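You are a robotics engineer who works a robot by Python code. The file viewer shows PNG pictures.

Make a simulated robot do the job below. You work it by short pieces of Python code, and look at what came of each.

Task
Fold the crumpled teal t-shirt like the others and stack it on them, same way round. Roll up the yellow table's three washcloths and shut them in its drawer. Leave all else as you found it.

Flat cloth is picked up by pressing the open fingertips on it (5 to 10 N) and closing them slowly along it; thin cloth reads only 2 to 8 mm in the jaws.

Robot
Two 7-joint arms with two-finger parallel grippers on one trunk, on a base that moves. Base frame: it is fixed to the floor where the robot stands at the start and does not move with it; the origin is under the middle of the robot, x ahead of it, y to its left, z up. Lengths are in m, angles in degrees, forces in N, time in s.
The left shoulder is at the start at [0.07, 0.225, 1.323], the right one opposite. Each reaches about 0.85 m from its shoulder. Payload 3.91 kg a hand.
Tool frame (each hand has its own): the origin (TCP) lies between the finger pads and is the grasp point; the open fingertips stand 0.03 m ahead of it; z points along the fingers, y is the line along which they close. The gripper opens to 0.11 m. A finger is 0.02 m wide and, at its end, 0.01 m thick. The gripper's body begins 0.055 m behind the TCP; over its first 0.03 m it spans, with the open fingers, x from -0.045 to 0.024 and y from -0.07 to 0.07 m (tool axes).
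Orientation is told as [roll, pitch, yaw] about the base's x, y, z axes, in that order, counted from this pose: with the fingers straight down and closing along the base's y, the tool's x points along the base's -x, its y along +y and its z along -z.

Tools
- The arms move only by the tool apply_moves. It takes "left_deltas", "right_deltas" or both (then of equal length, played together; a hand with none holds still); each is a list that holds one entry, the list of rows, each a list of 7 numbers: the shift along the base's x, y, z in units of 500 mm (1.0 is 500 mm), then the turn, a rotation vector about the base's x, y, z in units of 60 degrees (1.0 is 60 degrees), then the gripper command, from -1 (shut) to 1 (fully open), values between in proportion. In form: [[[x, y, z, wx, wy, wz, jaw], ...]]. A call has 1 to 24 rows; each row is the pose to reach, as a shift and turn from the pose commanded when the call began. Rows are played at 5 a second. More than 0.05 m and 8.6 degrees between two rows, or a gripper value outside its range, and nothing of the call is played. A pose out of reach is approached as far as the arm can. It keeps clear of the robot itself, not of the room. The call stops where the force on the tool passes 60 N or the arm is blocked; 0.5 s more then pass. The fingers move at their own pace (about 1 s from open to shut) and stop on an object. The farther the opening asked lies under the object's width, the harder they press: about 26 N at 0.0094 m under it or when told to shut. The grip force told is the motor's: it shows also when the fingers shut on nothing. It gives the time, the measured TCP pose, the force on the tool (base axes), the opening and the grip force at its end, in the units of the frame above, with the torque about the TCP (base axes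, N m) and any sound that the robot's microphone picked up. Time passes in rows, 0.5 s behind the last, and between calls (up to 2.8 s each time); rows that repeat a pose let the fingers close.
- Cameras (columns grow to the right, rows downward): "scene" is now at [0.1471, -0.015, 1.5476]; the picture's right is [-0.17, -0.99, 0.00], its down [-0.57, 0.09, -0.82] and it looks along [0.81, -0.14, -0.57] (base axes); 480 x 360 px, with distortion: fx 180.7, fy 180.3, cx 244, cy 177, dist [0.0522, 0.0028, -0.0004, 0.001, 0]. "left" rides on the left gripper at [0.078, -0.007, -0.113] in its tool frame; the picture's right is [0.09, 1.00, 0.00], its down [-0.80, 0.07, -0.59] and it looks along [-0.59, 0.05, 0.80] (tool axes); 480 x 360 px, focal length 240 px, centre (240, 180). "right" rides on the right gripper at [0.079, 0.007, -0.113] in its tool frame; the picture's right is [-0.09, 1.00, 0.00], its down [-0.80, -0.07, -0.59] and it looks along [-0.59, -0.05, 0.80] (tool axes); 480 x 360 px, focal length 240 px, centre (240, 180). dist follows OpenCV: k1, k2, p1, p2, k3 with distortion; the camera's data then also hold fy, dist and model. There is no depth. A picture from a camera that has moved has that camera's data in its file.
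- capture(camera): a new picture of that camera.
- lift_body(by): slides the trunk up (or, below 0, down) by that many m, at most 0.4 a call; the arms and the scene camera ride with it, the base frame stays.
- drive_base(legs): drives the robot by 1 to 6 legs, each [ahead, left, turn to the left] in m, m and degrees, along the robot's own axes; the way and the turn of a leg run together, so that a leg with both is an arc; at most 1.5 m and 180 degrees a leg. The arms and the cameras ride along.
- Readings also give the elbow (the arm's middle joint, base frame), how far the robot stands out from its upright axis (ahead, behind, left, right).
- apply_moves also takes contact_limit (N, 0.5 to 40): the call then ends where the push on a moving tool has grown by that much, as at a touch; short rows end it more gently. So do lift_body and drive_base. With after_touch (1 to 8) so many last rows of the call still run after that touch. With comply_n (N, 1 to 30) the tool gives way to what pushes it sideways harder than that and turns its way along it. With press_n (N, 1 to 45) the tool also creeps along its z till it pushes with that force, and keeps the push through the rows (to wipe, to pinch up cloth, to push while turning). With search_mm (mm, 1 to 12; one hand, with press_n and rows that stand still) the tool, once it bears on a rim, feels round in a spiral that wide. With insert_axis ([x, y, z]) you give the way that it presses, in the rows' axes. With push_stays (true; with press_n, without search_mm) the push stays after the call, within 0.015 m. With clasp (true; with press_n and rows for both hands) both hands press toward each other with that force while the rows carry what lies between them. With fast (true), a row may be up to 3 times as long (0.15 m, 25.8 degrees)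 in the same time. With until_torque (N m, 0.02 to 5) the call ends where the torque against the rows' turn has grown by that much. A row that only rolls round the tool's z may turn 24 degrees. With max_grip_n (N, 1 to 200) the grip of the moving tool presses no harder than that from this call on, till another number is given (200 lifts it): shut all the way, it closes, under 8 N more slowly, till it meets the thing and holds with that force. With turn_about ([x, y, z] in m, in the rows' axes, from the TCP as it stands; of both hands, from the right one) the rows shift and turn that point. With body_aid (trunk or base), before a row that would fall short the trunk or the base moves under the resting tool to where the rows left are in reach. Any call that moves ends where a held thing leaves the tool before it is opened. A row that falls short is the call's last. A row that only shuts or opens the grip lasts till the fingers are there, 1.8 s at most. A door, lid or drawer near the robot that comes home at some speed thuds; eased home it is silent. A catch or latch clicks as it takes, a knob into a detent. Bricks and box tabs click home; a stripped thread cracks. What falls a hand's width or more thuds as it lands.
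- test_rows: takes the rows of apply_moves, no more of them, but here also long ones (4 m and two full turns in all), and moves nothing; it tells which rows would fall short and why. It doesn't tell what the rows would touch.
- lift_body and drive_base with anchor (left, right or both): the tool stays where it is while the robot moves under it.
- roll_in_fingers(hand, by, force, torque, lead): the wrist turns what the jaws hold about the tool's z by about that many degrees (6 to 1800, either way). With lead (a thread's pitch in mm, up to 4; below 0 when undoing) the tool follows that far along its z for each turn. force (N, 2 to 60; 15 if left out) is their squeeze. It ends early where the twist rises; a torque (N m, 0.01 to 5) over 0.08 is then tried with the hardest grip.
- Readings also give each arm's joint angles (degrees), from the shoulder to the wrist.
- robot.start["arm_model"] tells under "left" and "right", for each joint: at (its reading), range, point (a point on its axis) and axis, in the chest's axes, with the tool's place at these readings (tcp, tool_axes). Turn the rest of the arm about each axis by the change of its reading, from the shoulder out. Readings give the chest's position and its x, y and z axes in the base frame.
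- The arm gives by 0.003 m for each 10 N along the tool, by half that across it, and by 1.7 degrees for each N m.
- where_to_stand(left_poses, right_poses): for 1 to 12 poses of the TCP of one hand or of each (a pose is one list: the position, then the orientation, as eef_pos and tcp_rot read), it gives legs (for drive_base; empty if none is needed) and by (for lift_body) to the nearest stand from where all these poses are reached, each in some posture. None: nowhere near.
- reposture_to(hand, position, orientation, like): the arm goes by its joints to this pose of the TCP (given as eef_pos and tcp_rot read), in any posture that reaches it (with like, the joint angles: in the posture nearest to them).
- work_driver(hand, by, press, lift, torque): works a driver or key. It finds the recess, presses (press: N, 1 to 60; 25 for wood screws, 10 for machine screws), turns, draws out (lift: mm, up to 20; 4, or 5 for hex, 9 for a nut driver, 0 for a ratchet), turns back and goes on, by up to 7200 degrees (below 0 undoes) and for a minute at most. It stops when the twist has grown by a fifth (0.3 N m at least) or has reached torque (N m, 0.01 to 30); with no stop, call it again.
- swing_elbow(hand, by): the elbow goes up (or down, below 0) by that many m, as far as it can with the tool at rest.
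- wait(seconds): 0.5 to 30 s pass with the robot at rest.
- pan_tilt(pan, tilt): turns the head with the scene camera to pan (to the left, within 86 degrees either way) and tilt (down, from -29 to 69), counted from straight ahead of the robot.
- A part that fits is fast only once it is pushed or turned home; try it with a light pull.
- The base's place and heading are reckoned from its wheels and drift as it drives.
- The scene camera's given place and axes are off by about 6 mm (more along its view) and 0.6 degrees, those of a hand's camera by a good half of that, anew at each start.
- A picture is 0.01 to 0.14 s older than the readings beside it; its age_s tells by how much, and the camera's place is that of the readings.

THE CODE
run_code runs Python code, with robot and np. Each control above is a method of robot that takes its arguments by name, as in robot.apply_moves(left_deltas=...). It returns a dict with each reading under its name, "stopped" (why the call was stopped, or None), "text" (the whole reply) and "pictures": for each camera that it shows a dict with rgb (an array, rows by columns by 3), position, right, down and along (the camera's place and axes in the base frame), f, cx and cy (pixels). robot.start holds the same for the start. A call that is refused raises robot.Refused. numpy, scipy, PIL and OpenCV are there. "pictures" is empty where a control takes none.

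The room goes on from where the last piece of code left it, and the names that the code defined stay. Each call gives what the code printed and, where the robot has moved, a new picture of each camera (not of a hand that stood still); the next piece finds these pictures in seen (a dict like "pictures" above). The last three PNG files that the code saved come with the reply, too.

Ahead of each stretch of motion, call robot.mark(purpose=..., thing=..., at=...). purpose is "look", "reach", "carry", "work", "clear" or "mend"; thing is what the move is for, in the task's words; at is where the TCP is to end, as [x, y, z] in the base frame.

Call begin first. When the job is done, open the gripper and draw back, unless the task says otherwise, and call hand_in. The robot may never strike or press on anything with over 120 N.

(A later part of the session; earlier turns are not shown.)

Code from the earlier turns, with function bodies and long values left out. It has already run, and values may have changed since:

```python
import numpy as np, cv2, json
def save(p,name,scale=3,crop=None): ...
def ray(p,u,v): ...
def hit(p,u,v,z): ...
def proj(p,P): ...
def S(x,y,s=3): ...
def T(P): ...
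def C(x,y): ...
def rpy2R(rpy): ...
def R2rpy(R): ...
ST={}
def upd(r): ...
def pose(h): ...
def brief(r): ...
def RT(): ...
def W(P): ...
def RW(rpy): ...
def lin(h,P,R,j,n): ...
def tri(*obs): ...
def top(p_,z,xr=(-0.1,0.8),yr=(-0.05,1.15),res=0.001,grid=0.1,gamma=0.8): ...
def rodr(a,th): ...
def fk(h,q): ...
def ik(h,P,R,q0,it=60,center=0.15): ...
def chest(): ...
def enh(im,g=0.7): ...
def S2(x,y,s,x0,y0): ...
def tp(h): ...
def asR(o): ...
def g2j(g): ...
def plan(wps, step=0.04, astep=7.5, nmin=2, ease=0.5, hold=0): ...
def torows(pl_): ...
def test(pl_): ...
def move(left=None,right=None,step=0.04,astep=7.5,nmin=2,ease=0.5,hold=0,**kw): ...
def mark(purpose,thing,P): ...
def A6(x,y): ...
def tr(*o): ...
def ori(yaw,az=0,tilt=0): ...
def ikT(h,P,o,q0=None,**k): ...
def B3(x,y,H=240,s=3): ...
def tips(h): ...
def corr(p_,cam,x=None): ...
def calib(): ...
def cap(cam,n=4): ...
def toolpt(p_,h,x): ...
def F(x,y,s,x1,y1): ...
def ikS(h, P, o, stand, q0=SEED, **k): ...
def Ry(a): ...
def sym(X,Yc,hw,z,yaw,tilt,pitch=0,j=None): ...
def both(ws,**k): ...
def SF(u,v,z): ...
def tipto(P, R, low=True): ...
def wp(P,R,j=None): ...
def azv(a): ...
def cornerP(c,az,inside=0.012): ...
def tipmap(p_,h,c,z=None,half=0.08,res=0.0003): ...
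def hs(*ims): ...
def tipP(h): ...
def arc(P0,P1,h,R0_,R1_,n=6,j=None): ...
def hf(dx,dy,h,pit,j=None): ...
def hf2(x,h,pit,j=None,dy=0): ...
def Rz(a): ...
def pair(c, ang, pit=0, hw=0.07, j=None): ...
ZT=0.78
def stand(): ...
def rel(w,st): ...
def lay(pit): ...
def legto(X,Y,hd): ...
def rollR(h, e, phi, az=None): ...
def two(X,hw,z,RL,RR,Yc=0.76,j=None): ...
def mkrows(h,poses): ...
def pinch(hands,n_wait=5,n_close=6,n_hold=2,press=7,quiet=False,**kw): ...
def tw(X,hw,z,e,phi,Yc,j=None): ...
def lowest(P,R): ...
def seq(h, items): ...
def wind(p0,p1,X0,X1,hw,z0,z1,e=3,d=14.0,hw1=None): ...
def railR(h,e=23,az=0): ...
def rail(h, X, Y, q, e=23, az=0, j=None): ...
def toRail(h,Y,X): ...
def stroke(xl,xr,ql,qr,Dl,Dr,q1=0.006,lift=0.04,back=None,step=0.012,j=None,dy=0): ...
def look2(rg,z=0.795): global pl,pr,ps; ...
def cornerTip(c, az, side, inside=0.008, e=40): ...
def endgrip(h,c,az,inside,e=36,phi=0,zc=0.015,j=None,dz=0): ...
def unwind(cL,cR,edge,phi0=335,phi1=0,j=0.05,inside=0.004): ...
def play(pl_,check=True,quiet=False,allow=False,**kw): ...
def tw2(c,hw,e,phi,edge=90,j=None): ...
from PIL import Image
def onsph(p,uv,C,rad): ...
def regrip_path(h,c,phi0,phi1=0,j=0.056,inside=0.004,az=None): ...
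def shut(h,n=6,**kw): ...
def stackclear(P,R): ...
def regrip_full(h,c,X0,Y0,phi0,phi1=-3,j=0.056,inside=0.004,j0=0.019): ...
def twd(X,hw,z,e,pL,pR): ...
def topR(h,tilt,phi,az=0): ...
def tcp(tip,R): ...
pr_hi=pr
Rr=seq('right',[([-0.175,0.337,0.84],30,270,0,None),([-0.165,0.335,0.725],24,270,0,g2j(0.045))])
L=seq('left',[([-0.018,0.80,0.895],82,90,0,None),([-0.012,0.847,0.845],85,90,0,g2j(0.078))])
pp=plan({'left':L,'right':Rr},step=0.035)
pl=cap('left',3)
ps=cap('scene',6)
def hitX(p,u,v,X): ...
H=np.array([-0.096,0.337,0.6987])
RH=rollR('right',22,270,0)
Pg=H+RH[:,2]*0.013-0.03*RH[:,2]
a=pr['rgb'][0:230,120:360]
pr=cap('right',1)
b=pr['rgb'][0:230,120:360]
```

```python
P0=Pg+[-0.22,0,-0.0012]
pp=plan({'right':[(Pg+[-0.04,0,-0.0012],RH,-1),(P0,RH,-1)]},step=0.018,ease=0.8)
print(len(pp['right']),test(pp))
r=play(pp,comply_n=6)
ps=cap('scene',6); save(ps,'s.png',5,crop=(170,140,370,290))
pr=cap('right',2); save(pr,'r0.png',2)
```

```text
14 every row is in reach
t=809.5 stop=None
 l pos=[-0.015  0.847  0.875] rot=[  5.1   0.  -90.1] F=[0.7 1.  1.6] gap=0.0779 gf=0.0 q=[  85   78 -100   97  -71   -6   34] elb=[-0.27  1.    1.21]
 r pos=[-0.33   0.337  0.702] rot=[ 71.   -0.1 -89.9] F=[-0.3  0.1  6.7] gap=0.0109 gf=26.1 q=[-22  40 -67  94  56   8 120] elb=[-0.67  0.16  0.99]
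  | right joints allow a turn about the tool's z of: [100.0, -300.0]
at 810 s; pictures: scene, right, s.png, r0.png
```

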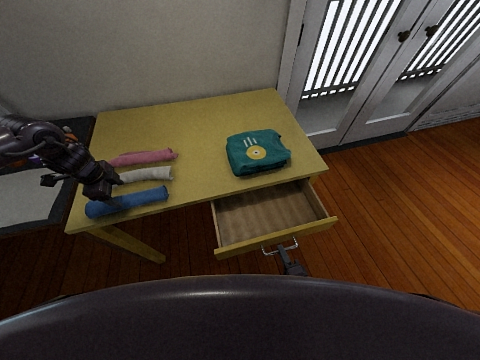

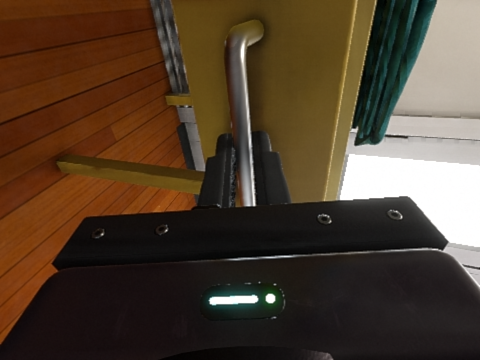

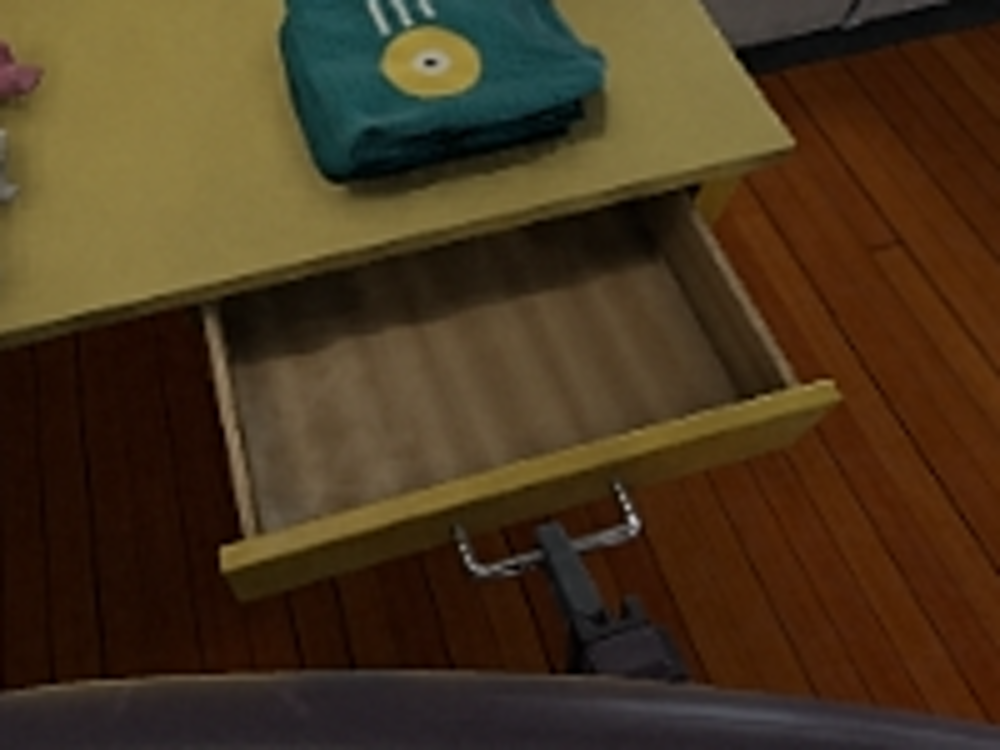

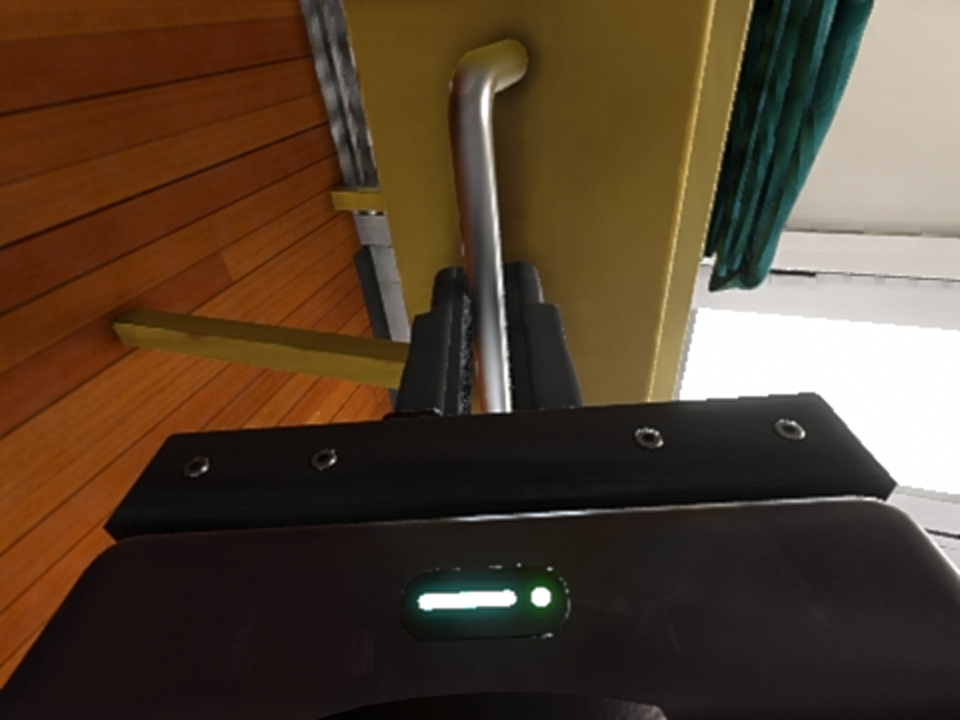

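```python
def hitY(p,u,v,Y):
    o,d=ray(p,u,v);a=T(o);b=T(o+d);s=(Y-a[1])/(b[1]-a[1]);return np.round(a+s*(b-a),3)
c=lambda u,v:(170+u/5,140+v/5)
for uv in((690,197),(785,385),(218,305),(258,535),(222,548),(832,381)): print(uv,np.round(T(hit(ps,*c(*uv),0.74)),3))
for uv in((658,255),(742,398)): print(hitY(ps,*c(*uv),0.125))
Pr,Rr_=tp('right')
L=seq('left',[([-0.012,0.847,ZT+0.004],86,90,0,None)])
pp=plan({'left':L,'right':[(Pr+[-0.052,0,0.0005],Rr_,-1)]},step=0.008,ease=0.2)
print(len(pp['left']),test(pp))
mark('reach','blue washcloth roll',L[0][0])
r=play(pp,contact_limit=15)
pl=cap('left',2); save(pl,'l.png',2)
```

```text
(690, 197) [-0.076  0.115  0.74 ]
(785, 385) [-0.256  0.127  0.74 ]
(218, 305) [-0.07   0.542  0.74 ]
(258, 535) [-0.258  0.546  0.74 ]
(222, 548) [-0.259  0.572  0.74 ]
(832, 381) [-0.263  0.091  0.74 ]
[-0.083  0.125  0.654]
[-0.237  0.125  0.664]
8 every row is in reach
t=812.3 stop=None
 l pos=[-0.014  0.847  0.814] rot=[  3.9   0.1 -90.1] F=[ 0.1 -0.4 -0.4] gap=0.0779 gf=0.0 q=[  78   73 -102   91  -63   -6   32] elb=[-0.26  0.98  1.2 ]
 r pos=[-0.383  0.337  0.702] rot=[ 70.9  -0.1 -90. ] F=[ 3.1 -3.1  7.7] gap=0.0109 gf=25.8 q=[-28  41 -68  94  61  13 120] elb=[-0.7   0.16  1.01]
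  | left joints allow a turn about the tool's z of: [210.0, -140.0]
  | right joints allow a turn about the tool's z of: [100.0, -300.0]
at 812 s; pictures: scene, right, left, l.png
```

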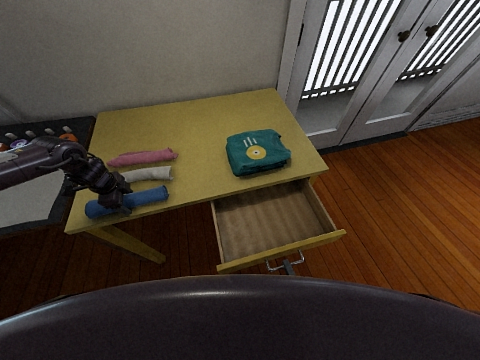

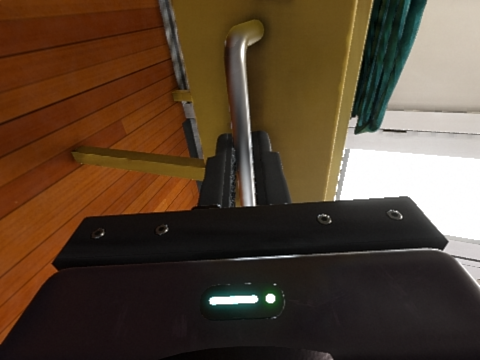

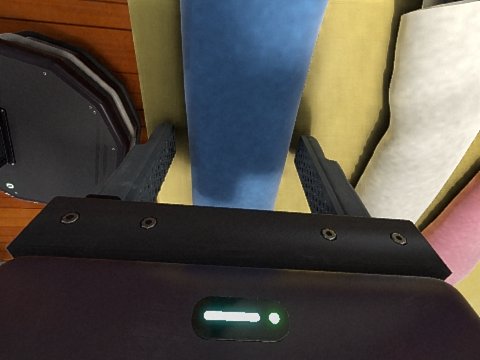

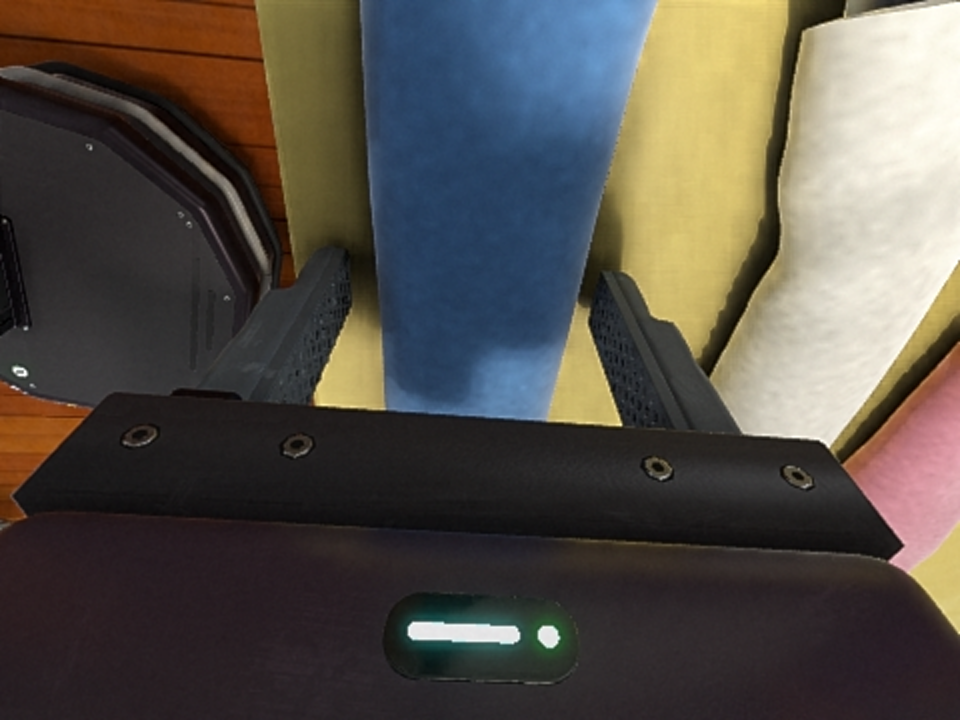

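```python
P,R=tp('left')
items=[([-0.022,0.843,0.84],84,90,0,None),([-0.10,0.68,0.865],78,90,0,None),([-0.14,0.46,0.83],72,90,0,None),([-0.135,0.39,0.74],70,90,0,None)]
r=play({'left':[(P,R,-1)]*8},max_grip_n=8)
pp=plan({'left':seq('left',items)},step=0.035)
print(len(pp['left']),test(pp),min(stackclear(x[0],x[1]) for x in pp['left']))
print(test(plan({'left':seq('left',items+[([-0.125,0.385,0.665],70,90,0,None)])})))
pl=cap('left',2); save(pl,'l.png',2)
ps=cap('scene',4); save(ps,'s.png',6,crop=(60,140,220,250))
```

```text
t=818.3 stop=None
 l pos=[-0.014  0.847  0.814] rot=[  3.9   0.  -90. ] F=[2.  0.  2.4] gap=0.0221 gf=6.3 q=[  78   73 -102   91  -63   -6   32] elb=[-0.26  0.98  1.2 ]
 r pos=[-0.383  0.337  0.702] rot=[ 70.9  -0.1 -90. ] F=[ 2.4 -3.1  8. ] gap=0.0109 gf=26.0 q=[-28  41 -68  94  61  13 120] elb=[-0.7   0.16  1.01]
  | left joints allow a turn about the tool's z of: [210.0, -140.0]
21 every row is in reach 0.073
every row is in reach
at 818 s; pictures: scene, left, l.png, s.png
```

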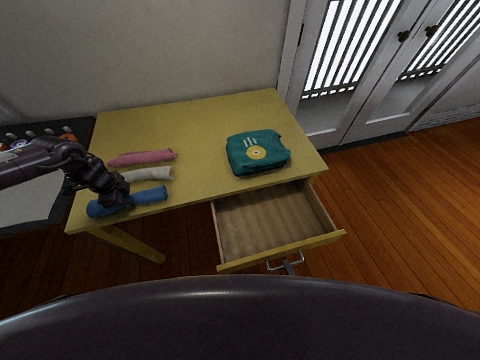

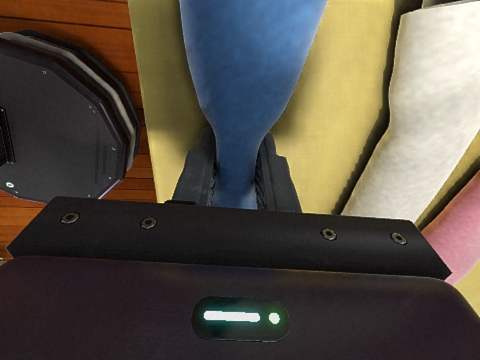

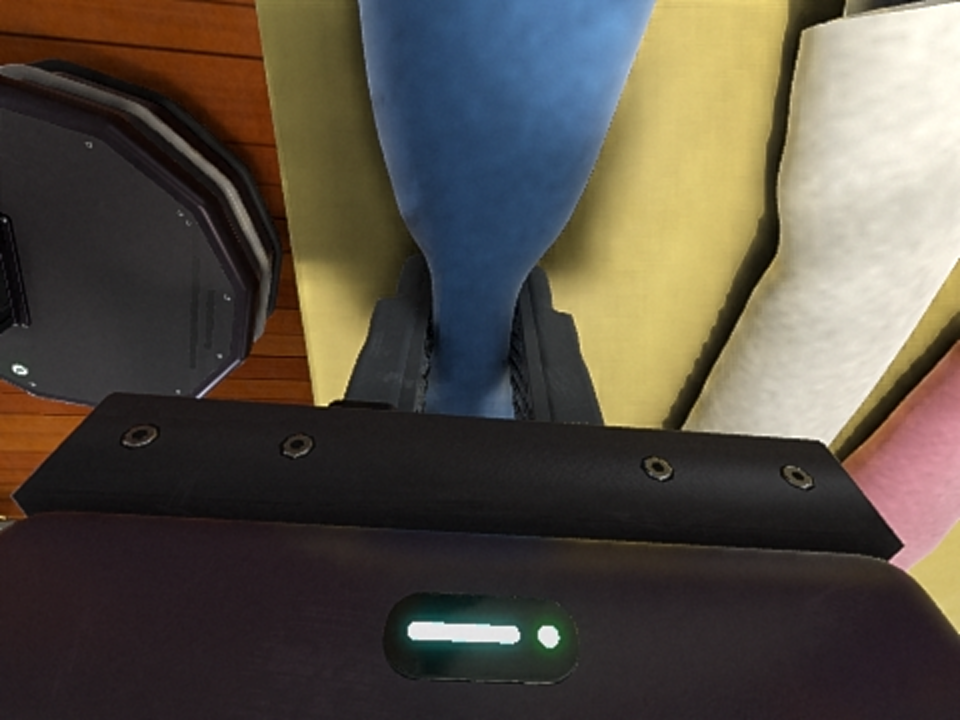

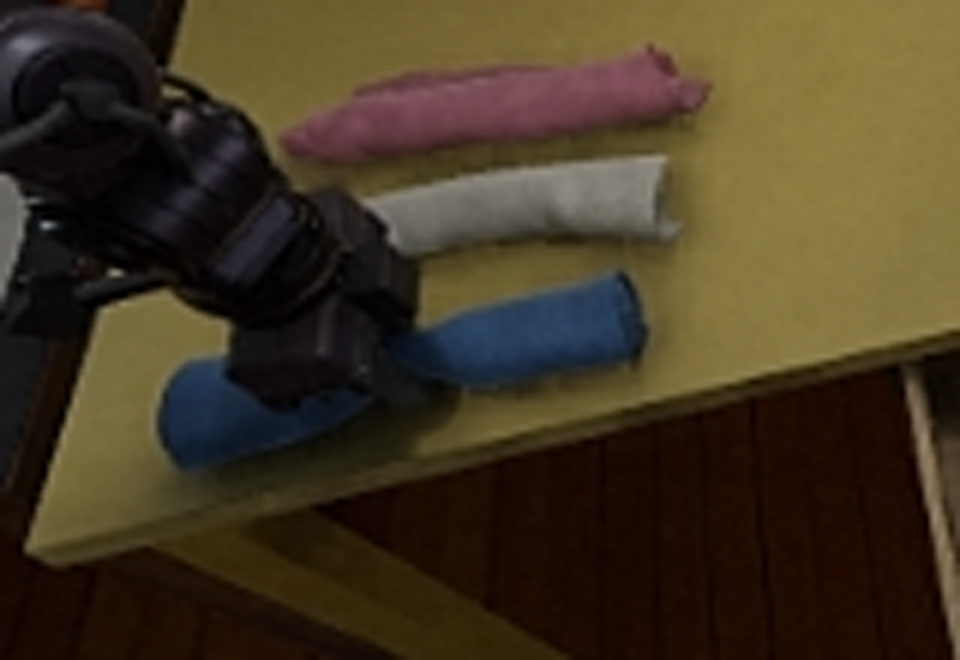

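```python
items=[([-0.022,0.843,0.84],84,90,0,None),([-0.10,0.67,0.865],78,90,0,None),([-0.14,0.43,0.825],72,90,0,None),([-0.135,0.375,0.73],70,90,0,None),([-0.128,0.375,0.685],70,90,0,None)]
pp=plan({'left':seq('left',items)},step=0.033,ease=0.7)
print(len(pp['left']))
mark('carry','blue washcloth roll',seq('left',[([-0.125,0.375,0.665],70,90,0,None)])[0][0])
r=play(pp)
pl=cap('left',2); save(pl,'l.png',2)
ps=cap('scene',4); save(ps,'s.png',5,crop=(170,140,370,290))
```

```text
26
t=825.3 stop=None
 l pos=[-0.139  0.374  0.713] rot=[ 19.8   0.3 -89.9] F=[ 0.9 -0.1  1. ] gap=0.0207 gf=6.9 q=[  73   -9 -123   69  -59  -25   97] elb=[-0.18  0.61  1.13]
 r pos=[-0.384  0.337  0.702] rot=[ 70.8   0.  -89.9] F=[ 2.1 -0.6  9.2] gap=0.0109 gf=26.2 q=[-28  41 -68  94  61  13 120] elb=[-0.7   0.16  1.01]
  | left joints allow a turn about the tool's z of: [80.0, -230.0]
at 825 s; pictures: scene, left, l.png, s.png
```

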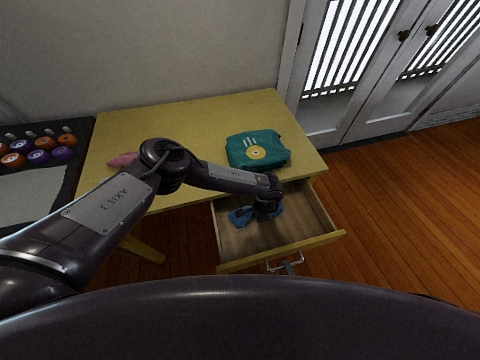

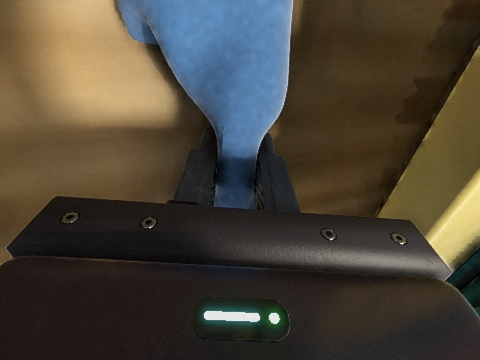

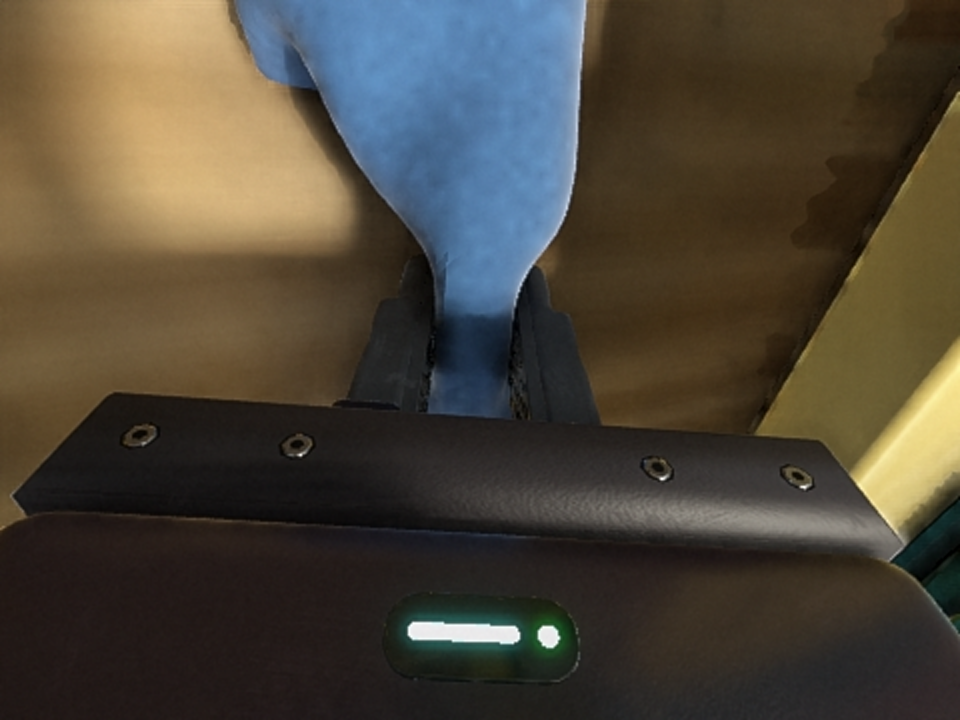

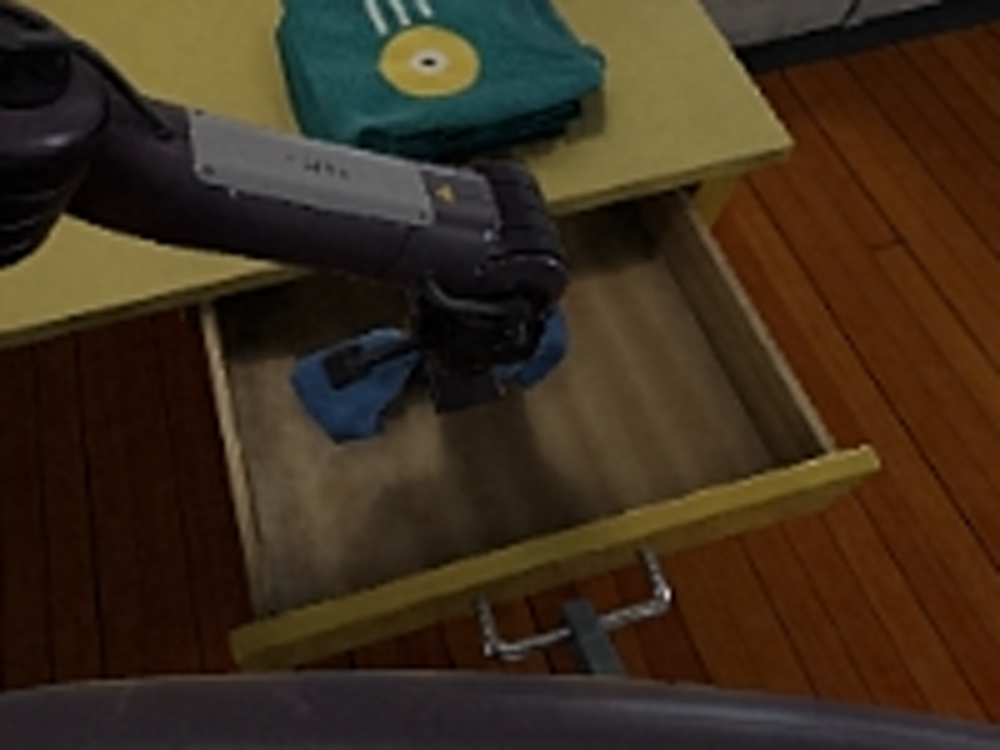

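```python
ps=cap('scene',12)
im=ps['rgb'][190:240,215:295].astype(float);im=np.clip((im/im.max())**0.7*255,0,255).astype(np.uint8)
save(im,'s.png',16)
for uv in((229,215.5),(237,228),(246,226.5),(282.5,203),(283,211),(275,217.5)): print(uv,np.round(T(hit(ps,*uv,0.665)),3))
pl=cap('left',3); save(pl,'l.png',4,crop=(80,0,320,150))
```

```text
(229, 215.5) [-0.118  0.49   0.665]
(237, 228) [-0.181  0.47   0.665]
(246, 226.5) [-0.185  0.432  0.665]
(282.5, 203) [-0.124  0.241  0.665]
(283, 211) [-0.161  0.255  0.665]
(275, 217.5) [-0.18   0.3    0.665]
at 825 s; pictures: s.png, l.png
```

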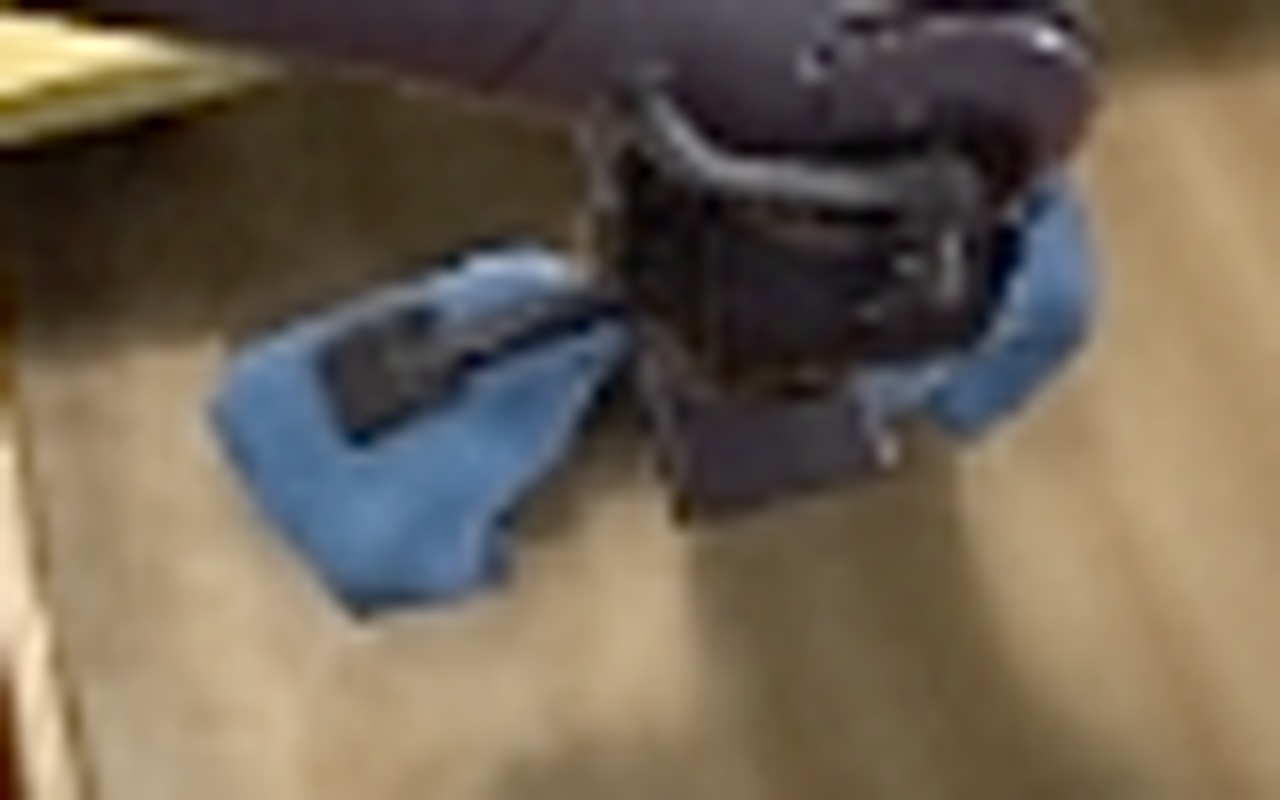

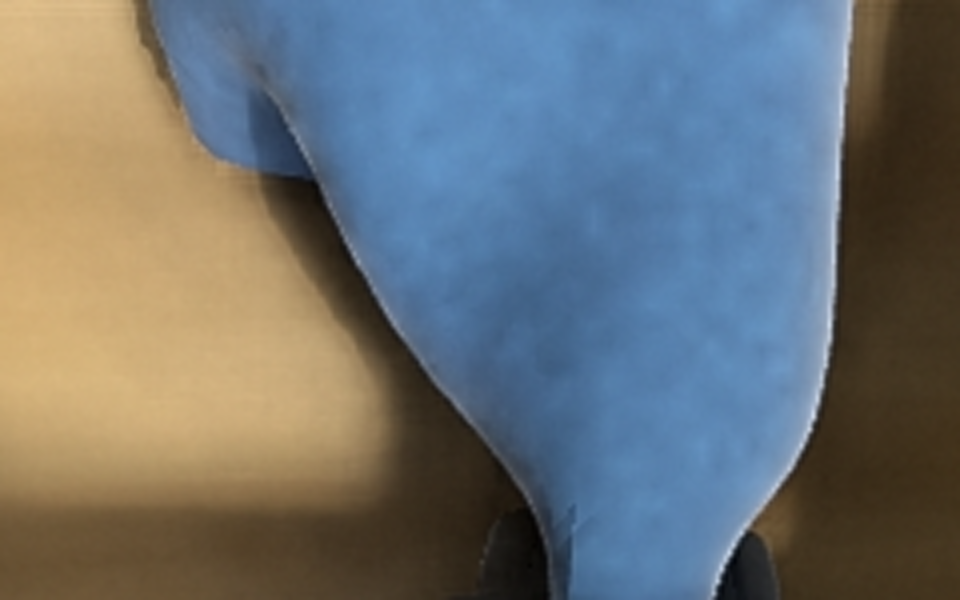

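```python
items=[([-0.115,0.375,0.712],67,90,0,None),([-0.09,0.375,0.716],65,90,0,None)]
mark('mend','blue washcloth roll',seq('left',[([-0.14,0.375,0.666],68,90,0,None)])[0][0])
r=play(plan({'left':seq('left',items)},step=0.015),quiet=True)
ps=cap('scene',8);a=ps['rgb'][185:240,215:300]
pl=cap('left',2);b=pl['rgb'][0:200,80:380]
items=[([-0.112,0.375,0.702],66,90,0,None),([-0.132,0.375,0.688],67,90,0,None)]
r=play(plan({'left':seq('left',items)},step=0.012))
ps=cap('scene',8);a2=ps['rgb'][185:240,215:300]
pl=cap('left',2);b2=pl['rgb'][0:200,80:380]
g=lambda im:np.clip((im/160.)**0.7*255,0,255).astype(np.uint8)
save(np.concatenate([g(a),g(a2)],1),'s.png',9);save(np.concatenate([b,b2],1),'l.png',2.5)
```

```text
t=828.3 stop=None
 l pos=[-0.145  0.375  0.716] rot=[ 23.2  -0.1 -89.9] F=[ 1.9 -1.   0.2] gap=0.0204 gf=6.3 q=[  71   -8 -120   71  -61  -32   98] elb=[-0.18  0.61  1.12]
 r pos=[-0.384  0.337  0.702] rot=[ 70.8   0.  -89.9] F=[ 2.  -0.8  9. ] gap=0.0109 gf=25.4 q=[-28  41 -68  94  61  13 120] elb=[-0.7   0.16  1.01]
  | left joints allow a turn about the tool's z of: [80.0, -240.0]
at 828 s; pictures: scene, left, s.png, l.png
```

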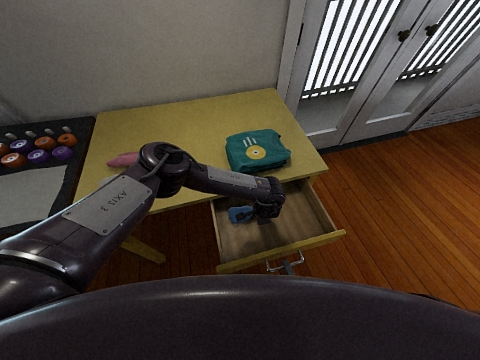

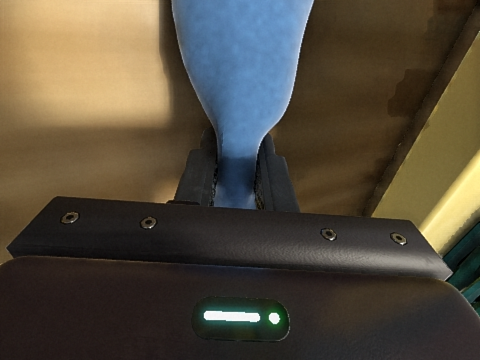

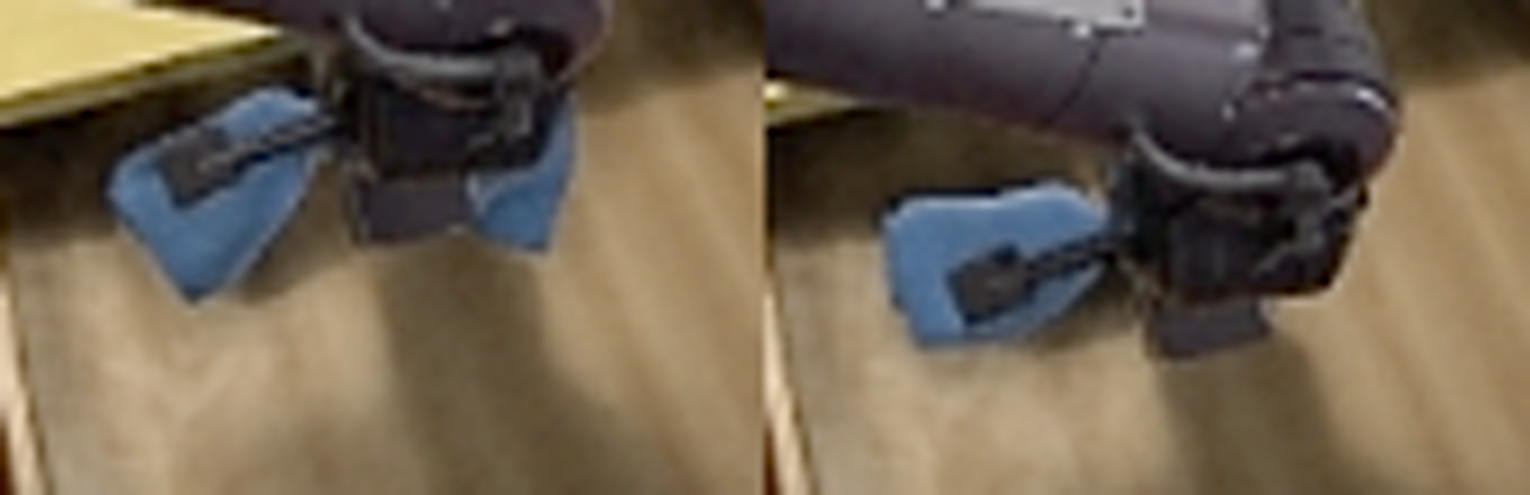

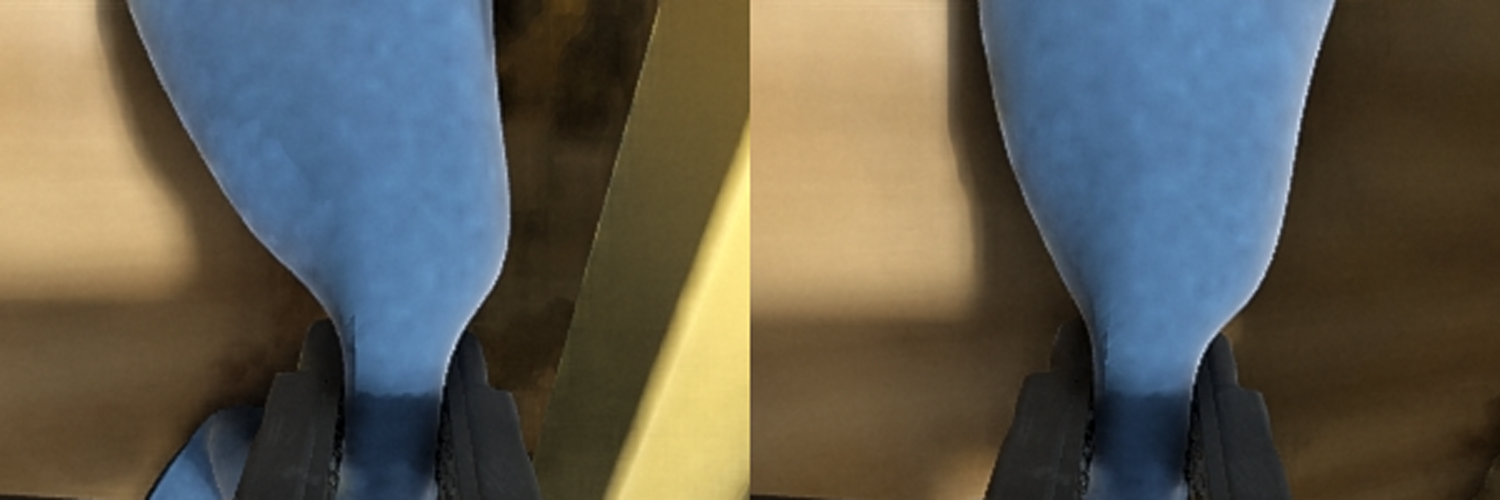

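```python
w=seq('left',[([-0.130,0.375,0.671],75,90,0,None)])
mark('carry','blue washcloth roll',w[0][0])
r=play(plan({'left':w},step=0.007,nmin=3),quiet=True)
P,R=tp('left');print(ST['left_contact_force'])
mark('clear','blue washcloth roll',P+[-0.02,0,0.08])
r=play({'left':[(P,R,g2j(j)) for j in (0.035,0.05,0.062,0.062)]},quiet=True)
w=seq('left',[([-0.135,0.375,0.70],75,90,0,None),([-0.15,0.385,0.78],76,90,0,None)])
r=play(plan({'left':w},step=0.03))
pl=cap('left',2); save(pl,'l.png',2)
ps=cap('scene',8); save(g(ps['rgb'][175:245,205:315]),'s.png',9)
```

```text
[1.2, 0.8, 1.7]
t=832.4 stop=None
 l pos=[-0.157  0.385  0.809] rot=[ 14.4  -0.1 -89.9] F=[ 1.5  0.5 -0.2] gap=0.0615 gf=0.1 q=[  81    0 -110   86  -73  -22  102] elb=[-0.15  0.64  1.17]
 r pos=[-0.384  0.337  0.702] rot=[ 70.9   0.  -89.9] F=[ 1.5 -0.3  9.1] gap=0.0109 gf=26.0 q=[-28  41 -68  94  61  13 120] elb=[-0.7   0.16  1.01]
  | left joints allow a turn about the tool's z of: [190.0, -70.0]
at 832 s; pictures: scene, left, l.png, s.png
```

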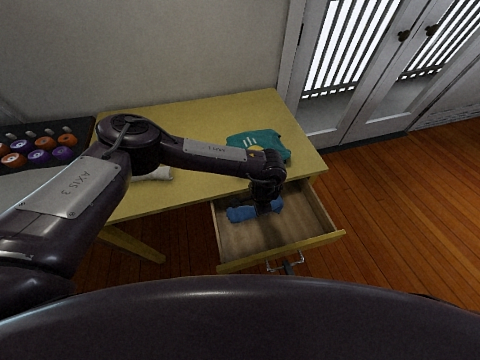

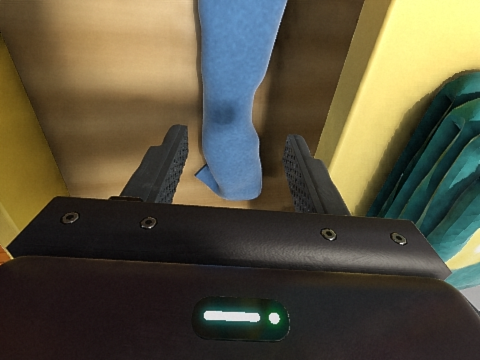

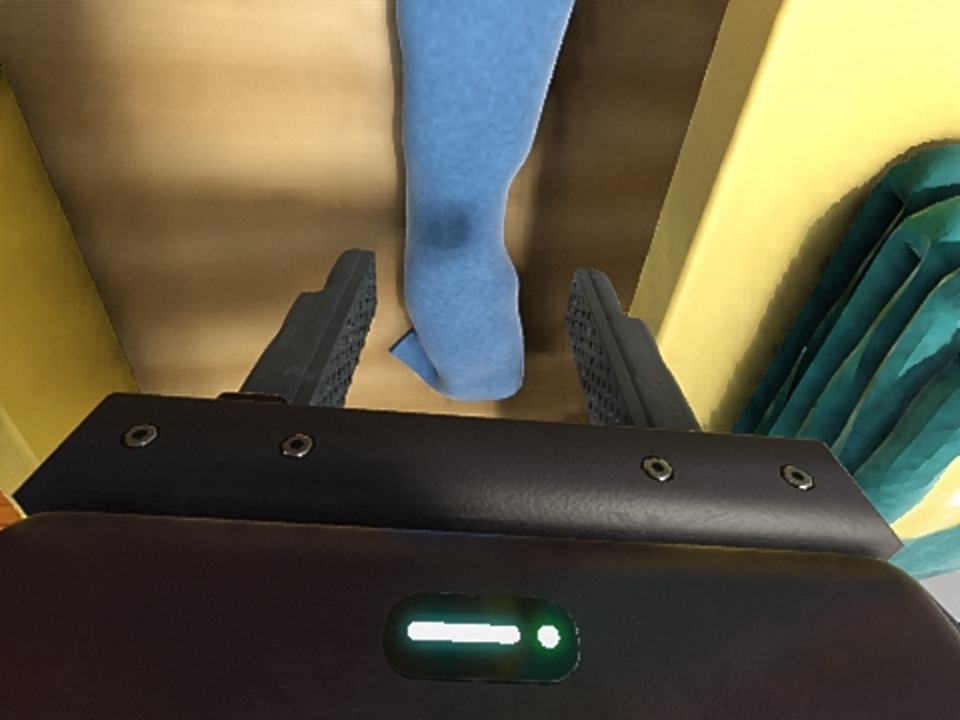

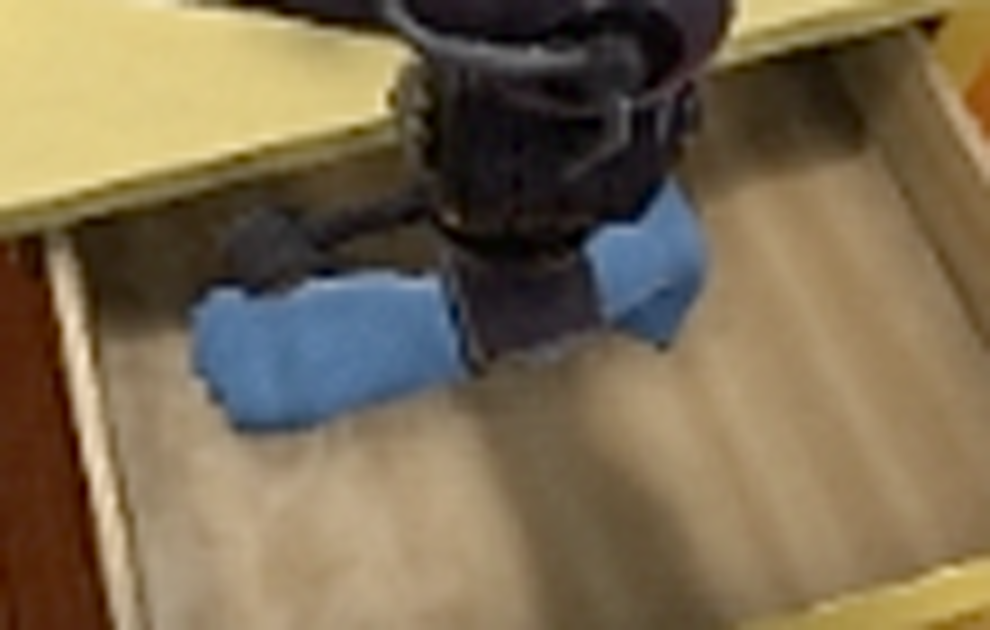

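```python
w=seq('left',[([-0.14,0.45,0.845],77,90,0,None),([-0.04,0.67,0.885],78,90,0,g2j(0.072)),([0.07,0.81,0.875],78,90,0,None),([0.096,0.824,0.84],78,90,0,None)])
pp=plan({'left':w},step=0.04,ease=0.7)
print(len(pp['left']),test(pp),min(stackclear(x[0],x[1]) for x in pp['left']))
mark('reach','grey washcloth roll',w[-1][0])
r=play(pp)
pl=cap('left',3)
Image.fromarray(tipmap(pl,'left',(0.11,0.824),z=ZT+0.015,half=0.15,res=0.0004)).save('t.png')
ps=cap('scene',12)
Image.fromarray(top(dict(ps,rgb=g(ps['rgb'])),0.675,(-0.35,0.0),(0.08,0.6),0.0005,0.05,gamma=1)).save('d.png')
```

```text
17 every row is in reach 0.088
t=836.8 stop=None
 l pos=[0.09  0.824 0.869] rot=[ 11.8   0.  -89.9] F=[1.7 0.7 0.1] gap=0.0707 gf=0.1 q=[  99   60 -122   79  -57    2   36] elb=[-0.21  0.94  1.24]
 r pos=[-0.384  0.337  0.702] rot=[ 70.8   0.  -89.9] F=[ 0.7 -3.6  8.8] gap=0.0109 gf=26.2 q=[-28  41 -68  94  61  13 121] elb=[-0.7   0.16  1.01]
  | left joints allow a turn about the tool's z of: [210.0, -140.0]
at 837 s; pictures: scene, left, t.png, d.png
```

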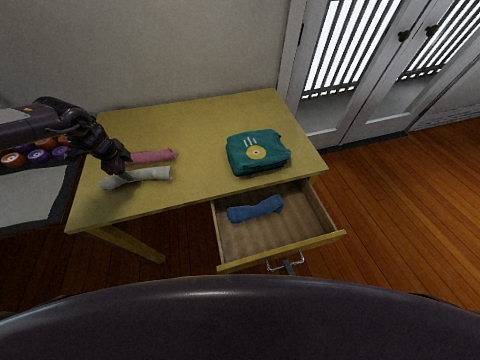

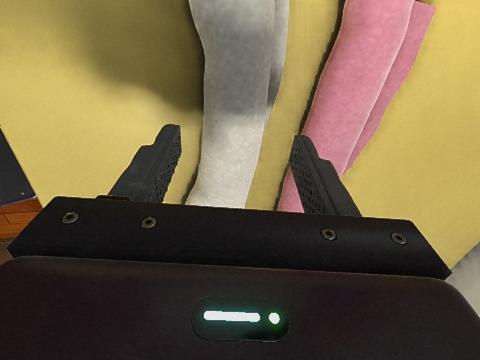

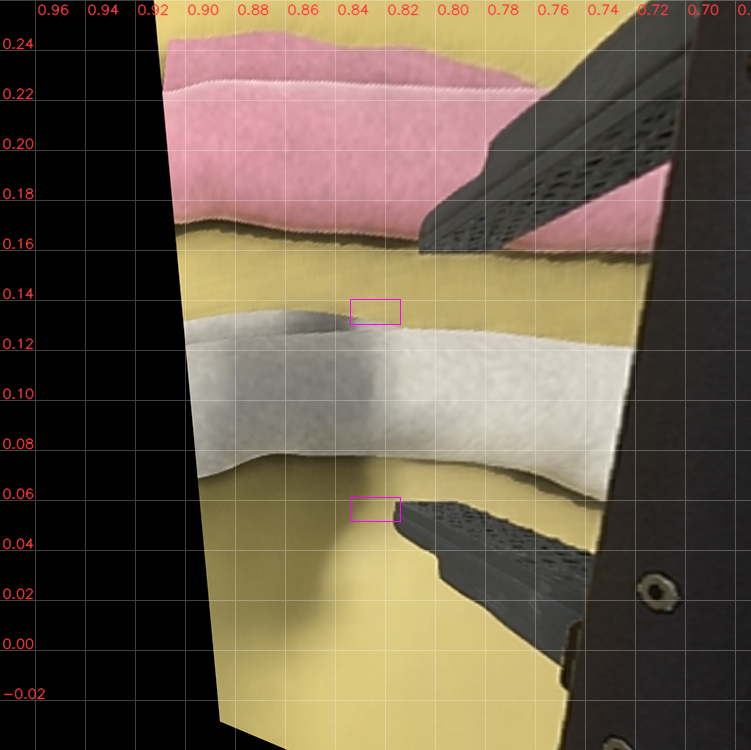

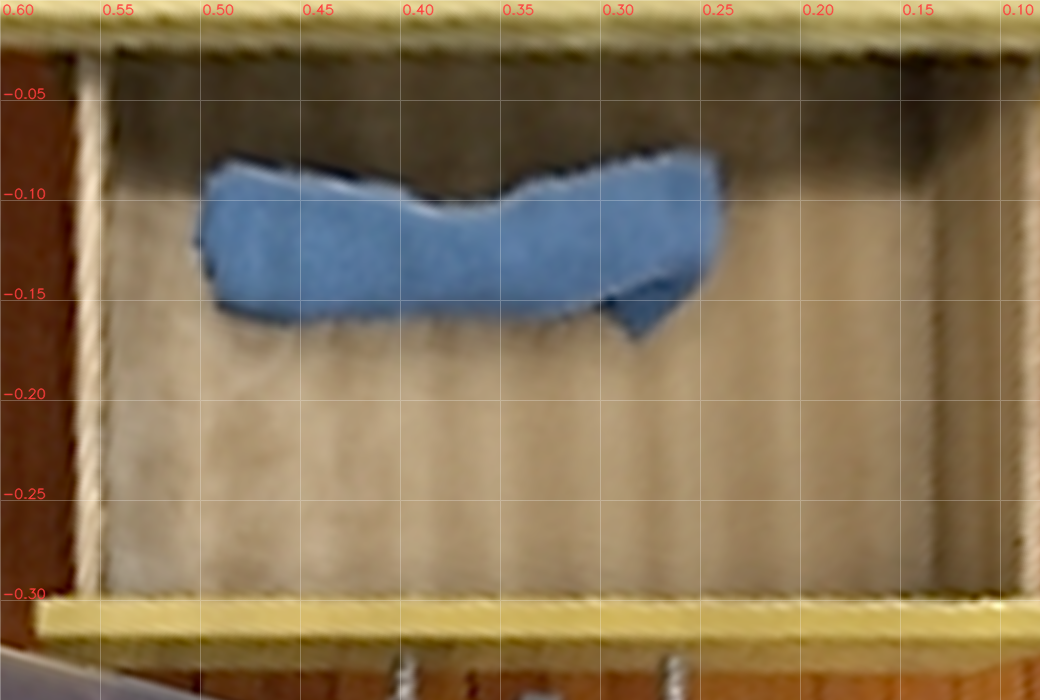

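```python
w=seq('left',[([0.105,0.824,ZT+0.011],80,90,0,None)])
mark('reach','grey washcloth roll',w[0][0])
r=play(plan({'left':w},step=0.018),quiet=True)
P,R=tp('left');P=w[0][0];R=w[0][1]
rows=[(P+[0,0,-0.006*min(1,k/4)],R,-1) for k in range(1,9)]
r=play({'left':rows},max_grip_n=8)
items=[([0.09,0.82,0.85],80,90,0,None),([-0.05,0.66,0.885],80,90,0,None),([-0.17,0.44,0.84],80,90,0,None),([-0.19,0.375,0.745],80,90,0,None)]
pp=plan({'left':seq('left',items)},step=0.033,ease=0.7)
print(len(pp['left']),min(stackclear(x[0],x[1]) for x in pp['left']))
mark('carry','grey washcloth roll',seq('left',[([-0.2,0.375,0.67],80,90,0,None)])[0][0])
r=play(pp)
pl=cap('left',2); save(pl,'l.png',2)
ps=cap('scene',8); save(g(ps['rgb'][180:260,205:315]),'s.png',9)
```

```text
t=840.0 stop=None
 l pos=[0.1   0.824 0.815] rot=[  9.7  -0.4 -90. ] F=[-0.2 -0.7  4.4] gap=0.0462 gf=0.8 q=[  90   54 -122   68  -52    6   34] elb=[-0.18  0.91  1.21]
 r pos=[-0.384  0.337  0.702] rot=[ 70.8   0.  -89.9] F=[ 0.7 -3.   8.5] gap=0.0109 gf=25.9 q=[-28  41 -68  94  61  13 120] elb=[-0.7   0.16  1.01]
  | left joints allow a turn about the tool's z of: [220.0, -150.0]
26 0.109
t=846.8 stop=None
 l pos=[-0.195  0.375  0.774] rot=[  9.9  -0.1 -89.9] F=[ 0.9 -0.7 -1.5] gap=0.0180 gf=5.9 q=[  82   -6 -118   84  -65  -15  107] elb=[-0.16  0.62  1.17]
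 r pos=[-0.384  0.337  0.702] rot=[ 70.8   0.  -89.9] F=[ 1.3 -1.   9.3] gap=0.0109 gf=25.8 q=[-28  41 -68  94  61  13 120] elb=[-0.7   0.16  1.01]
  | left joints allow a turn about the tool's z of: [120.0, -80.0]
at 847 s; pictures: scene, left, l.png, s.png
```

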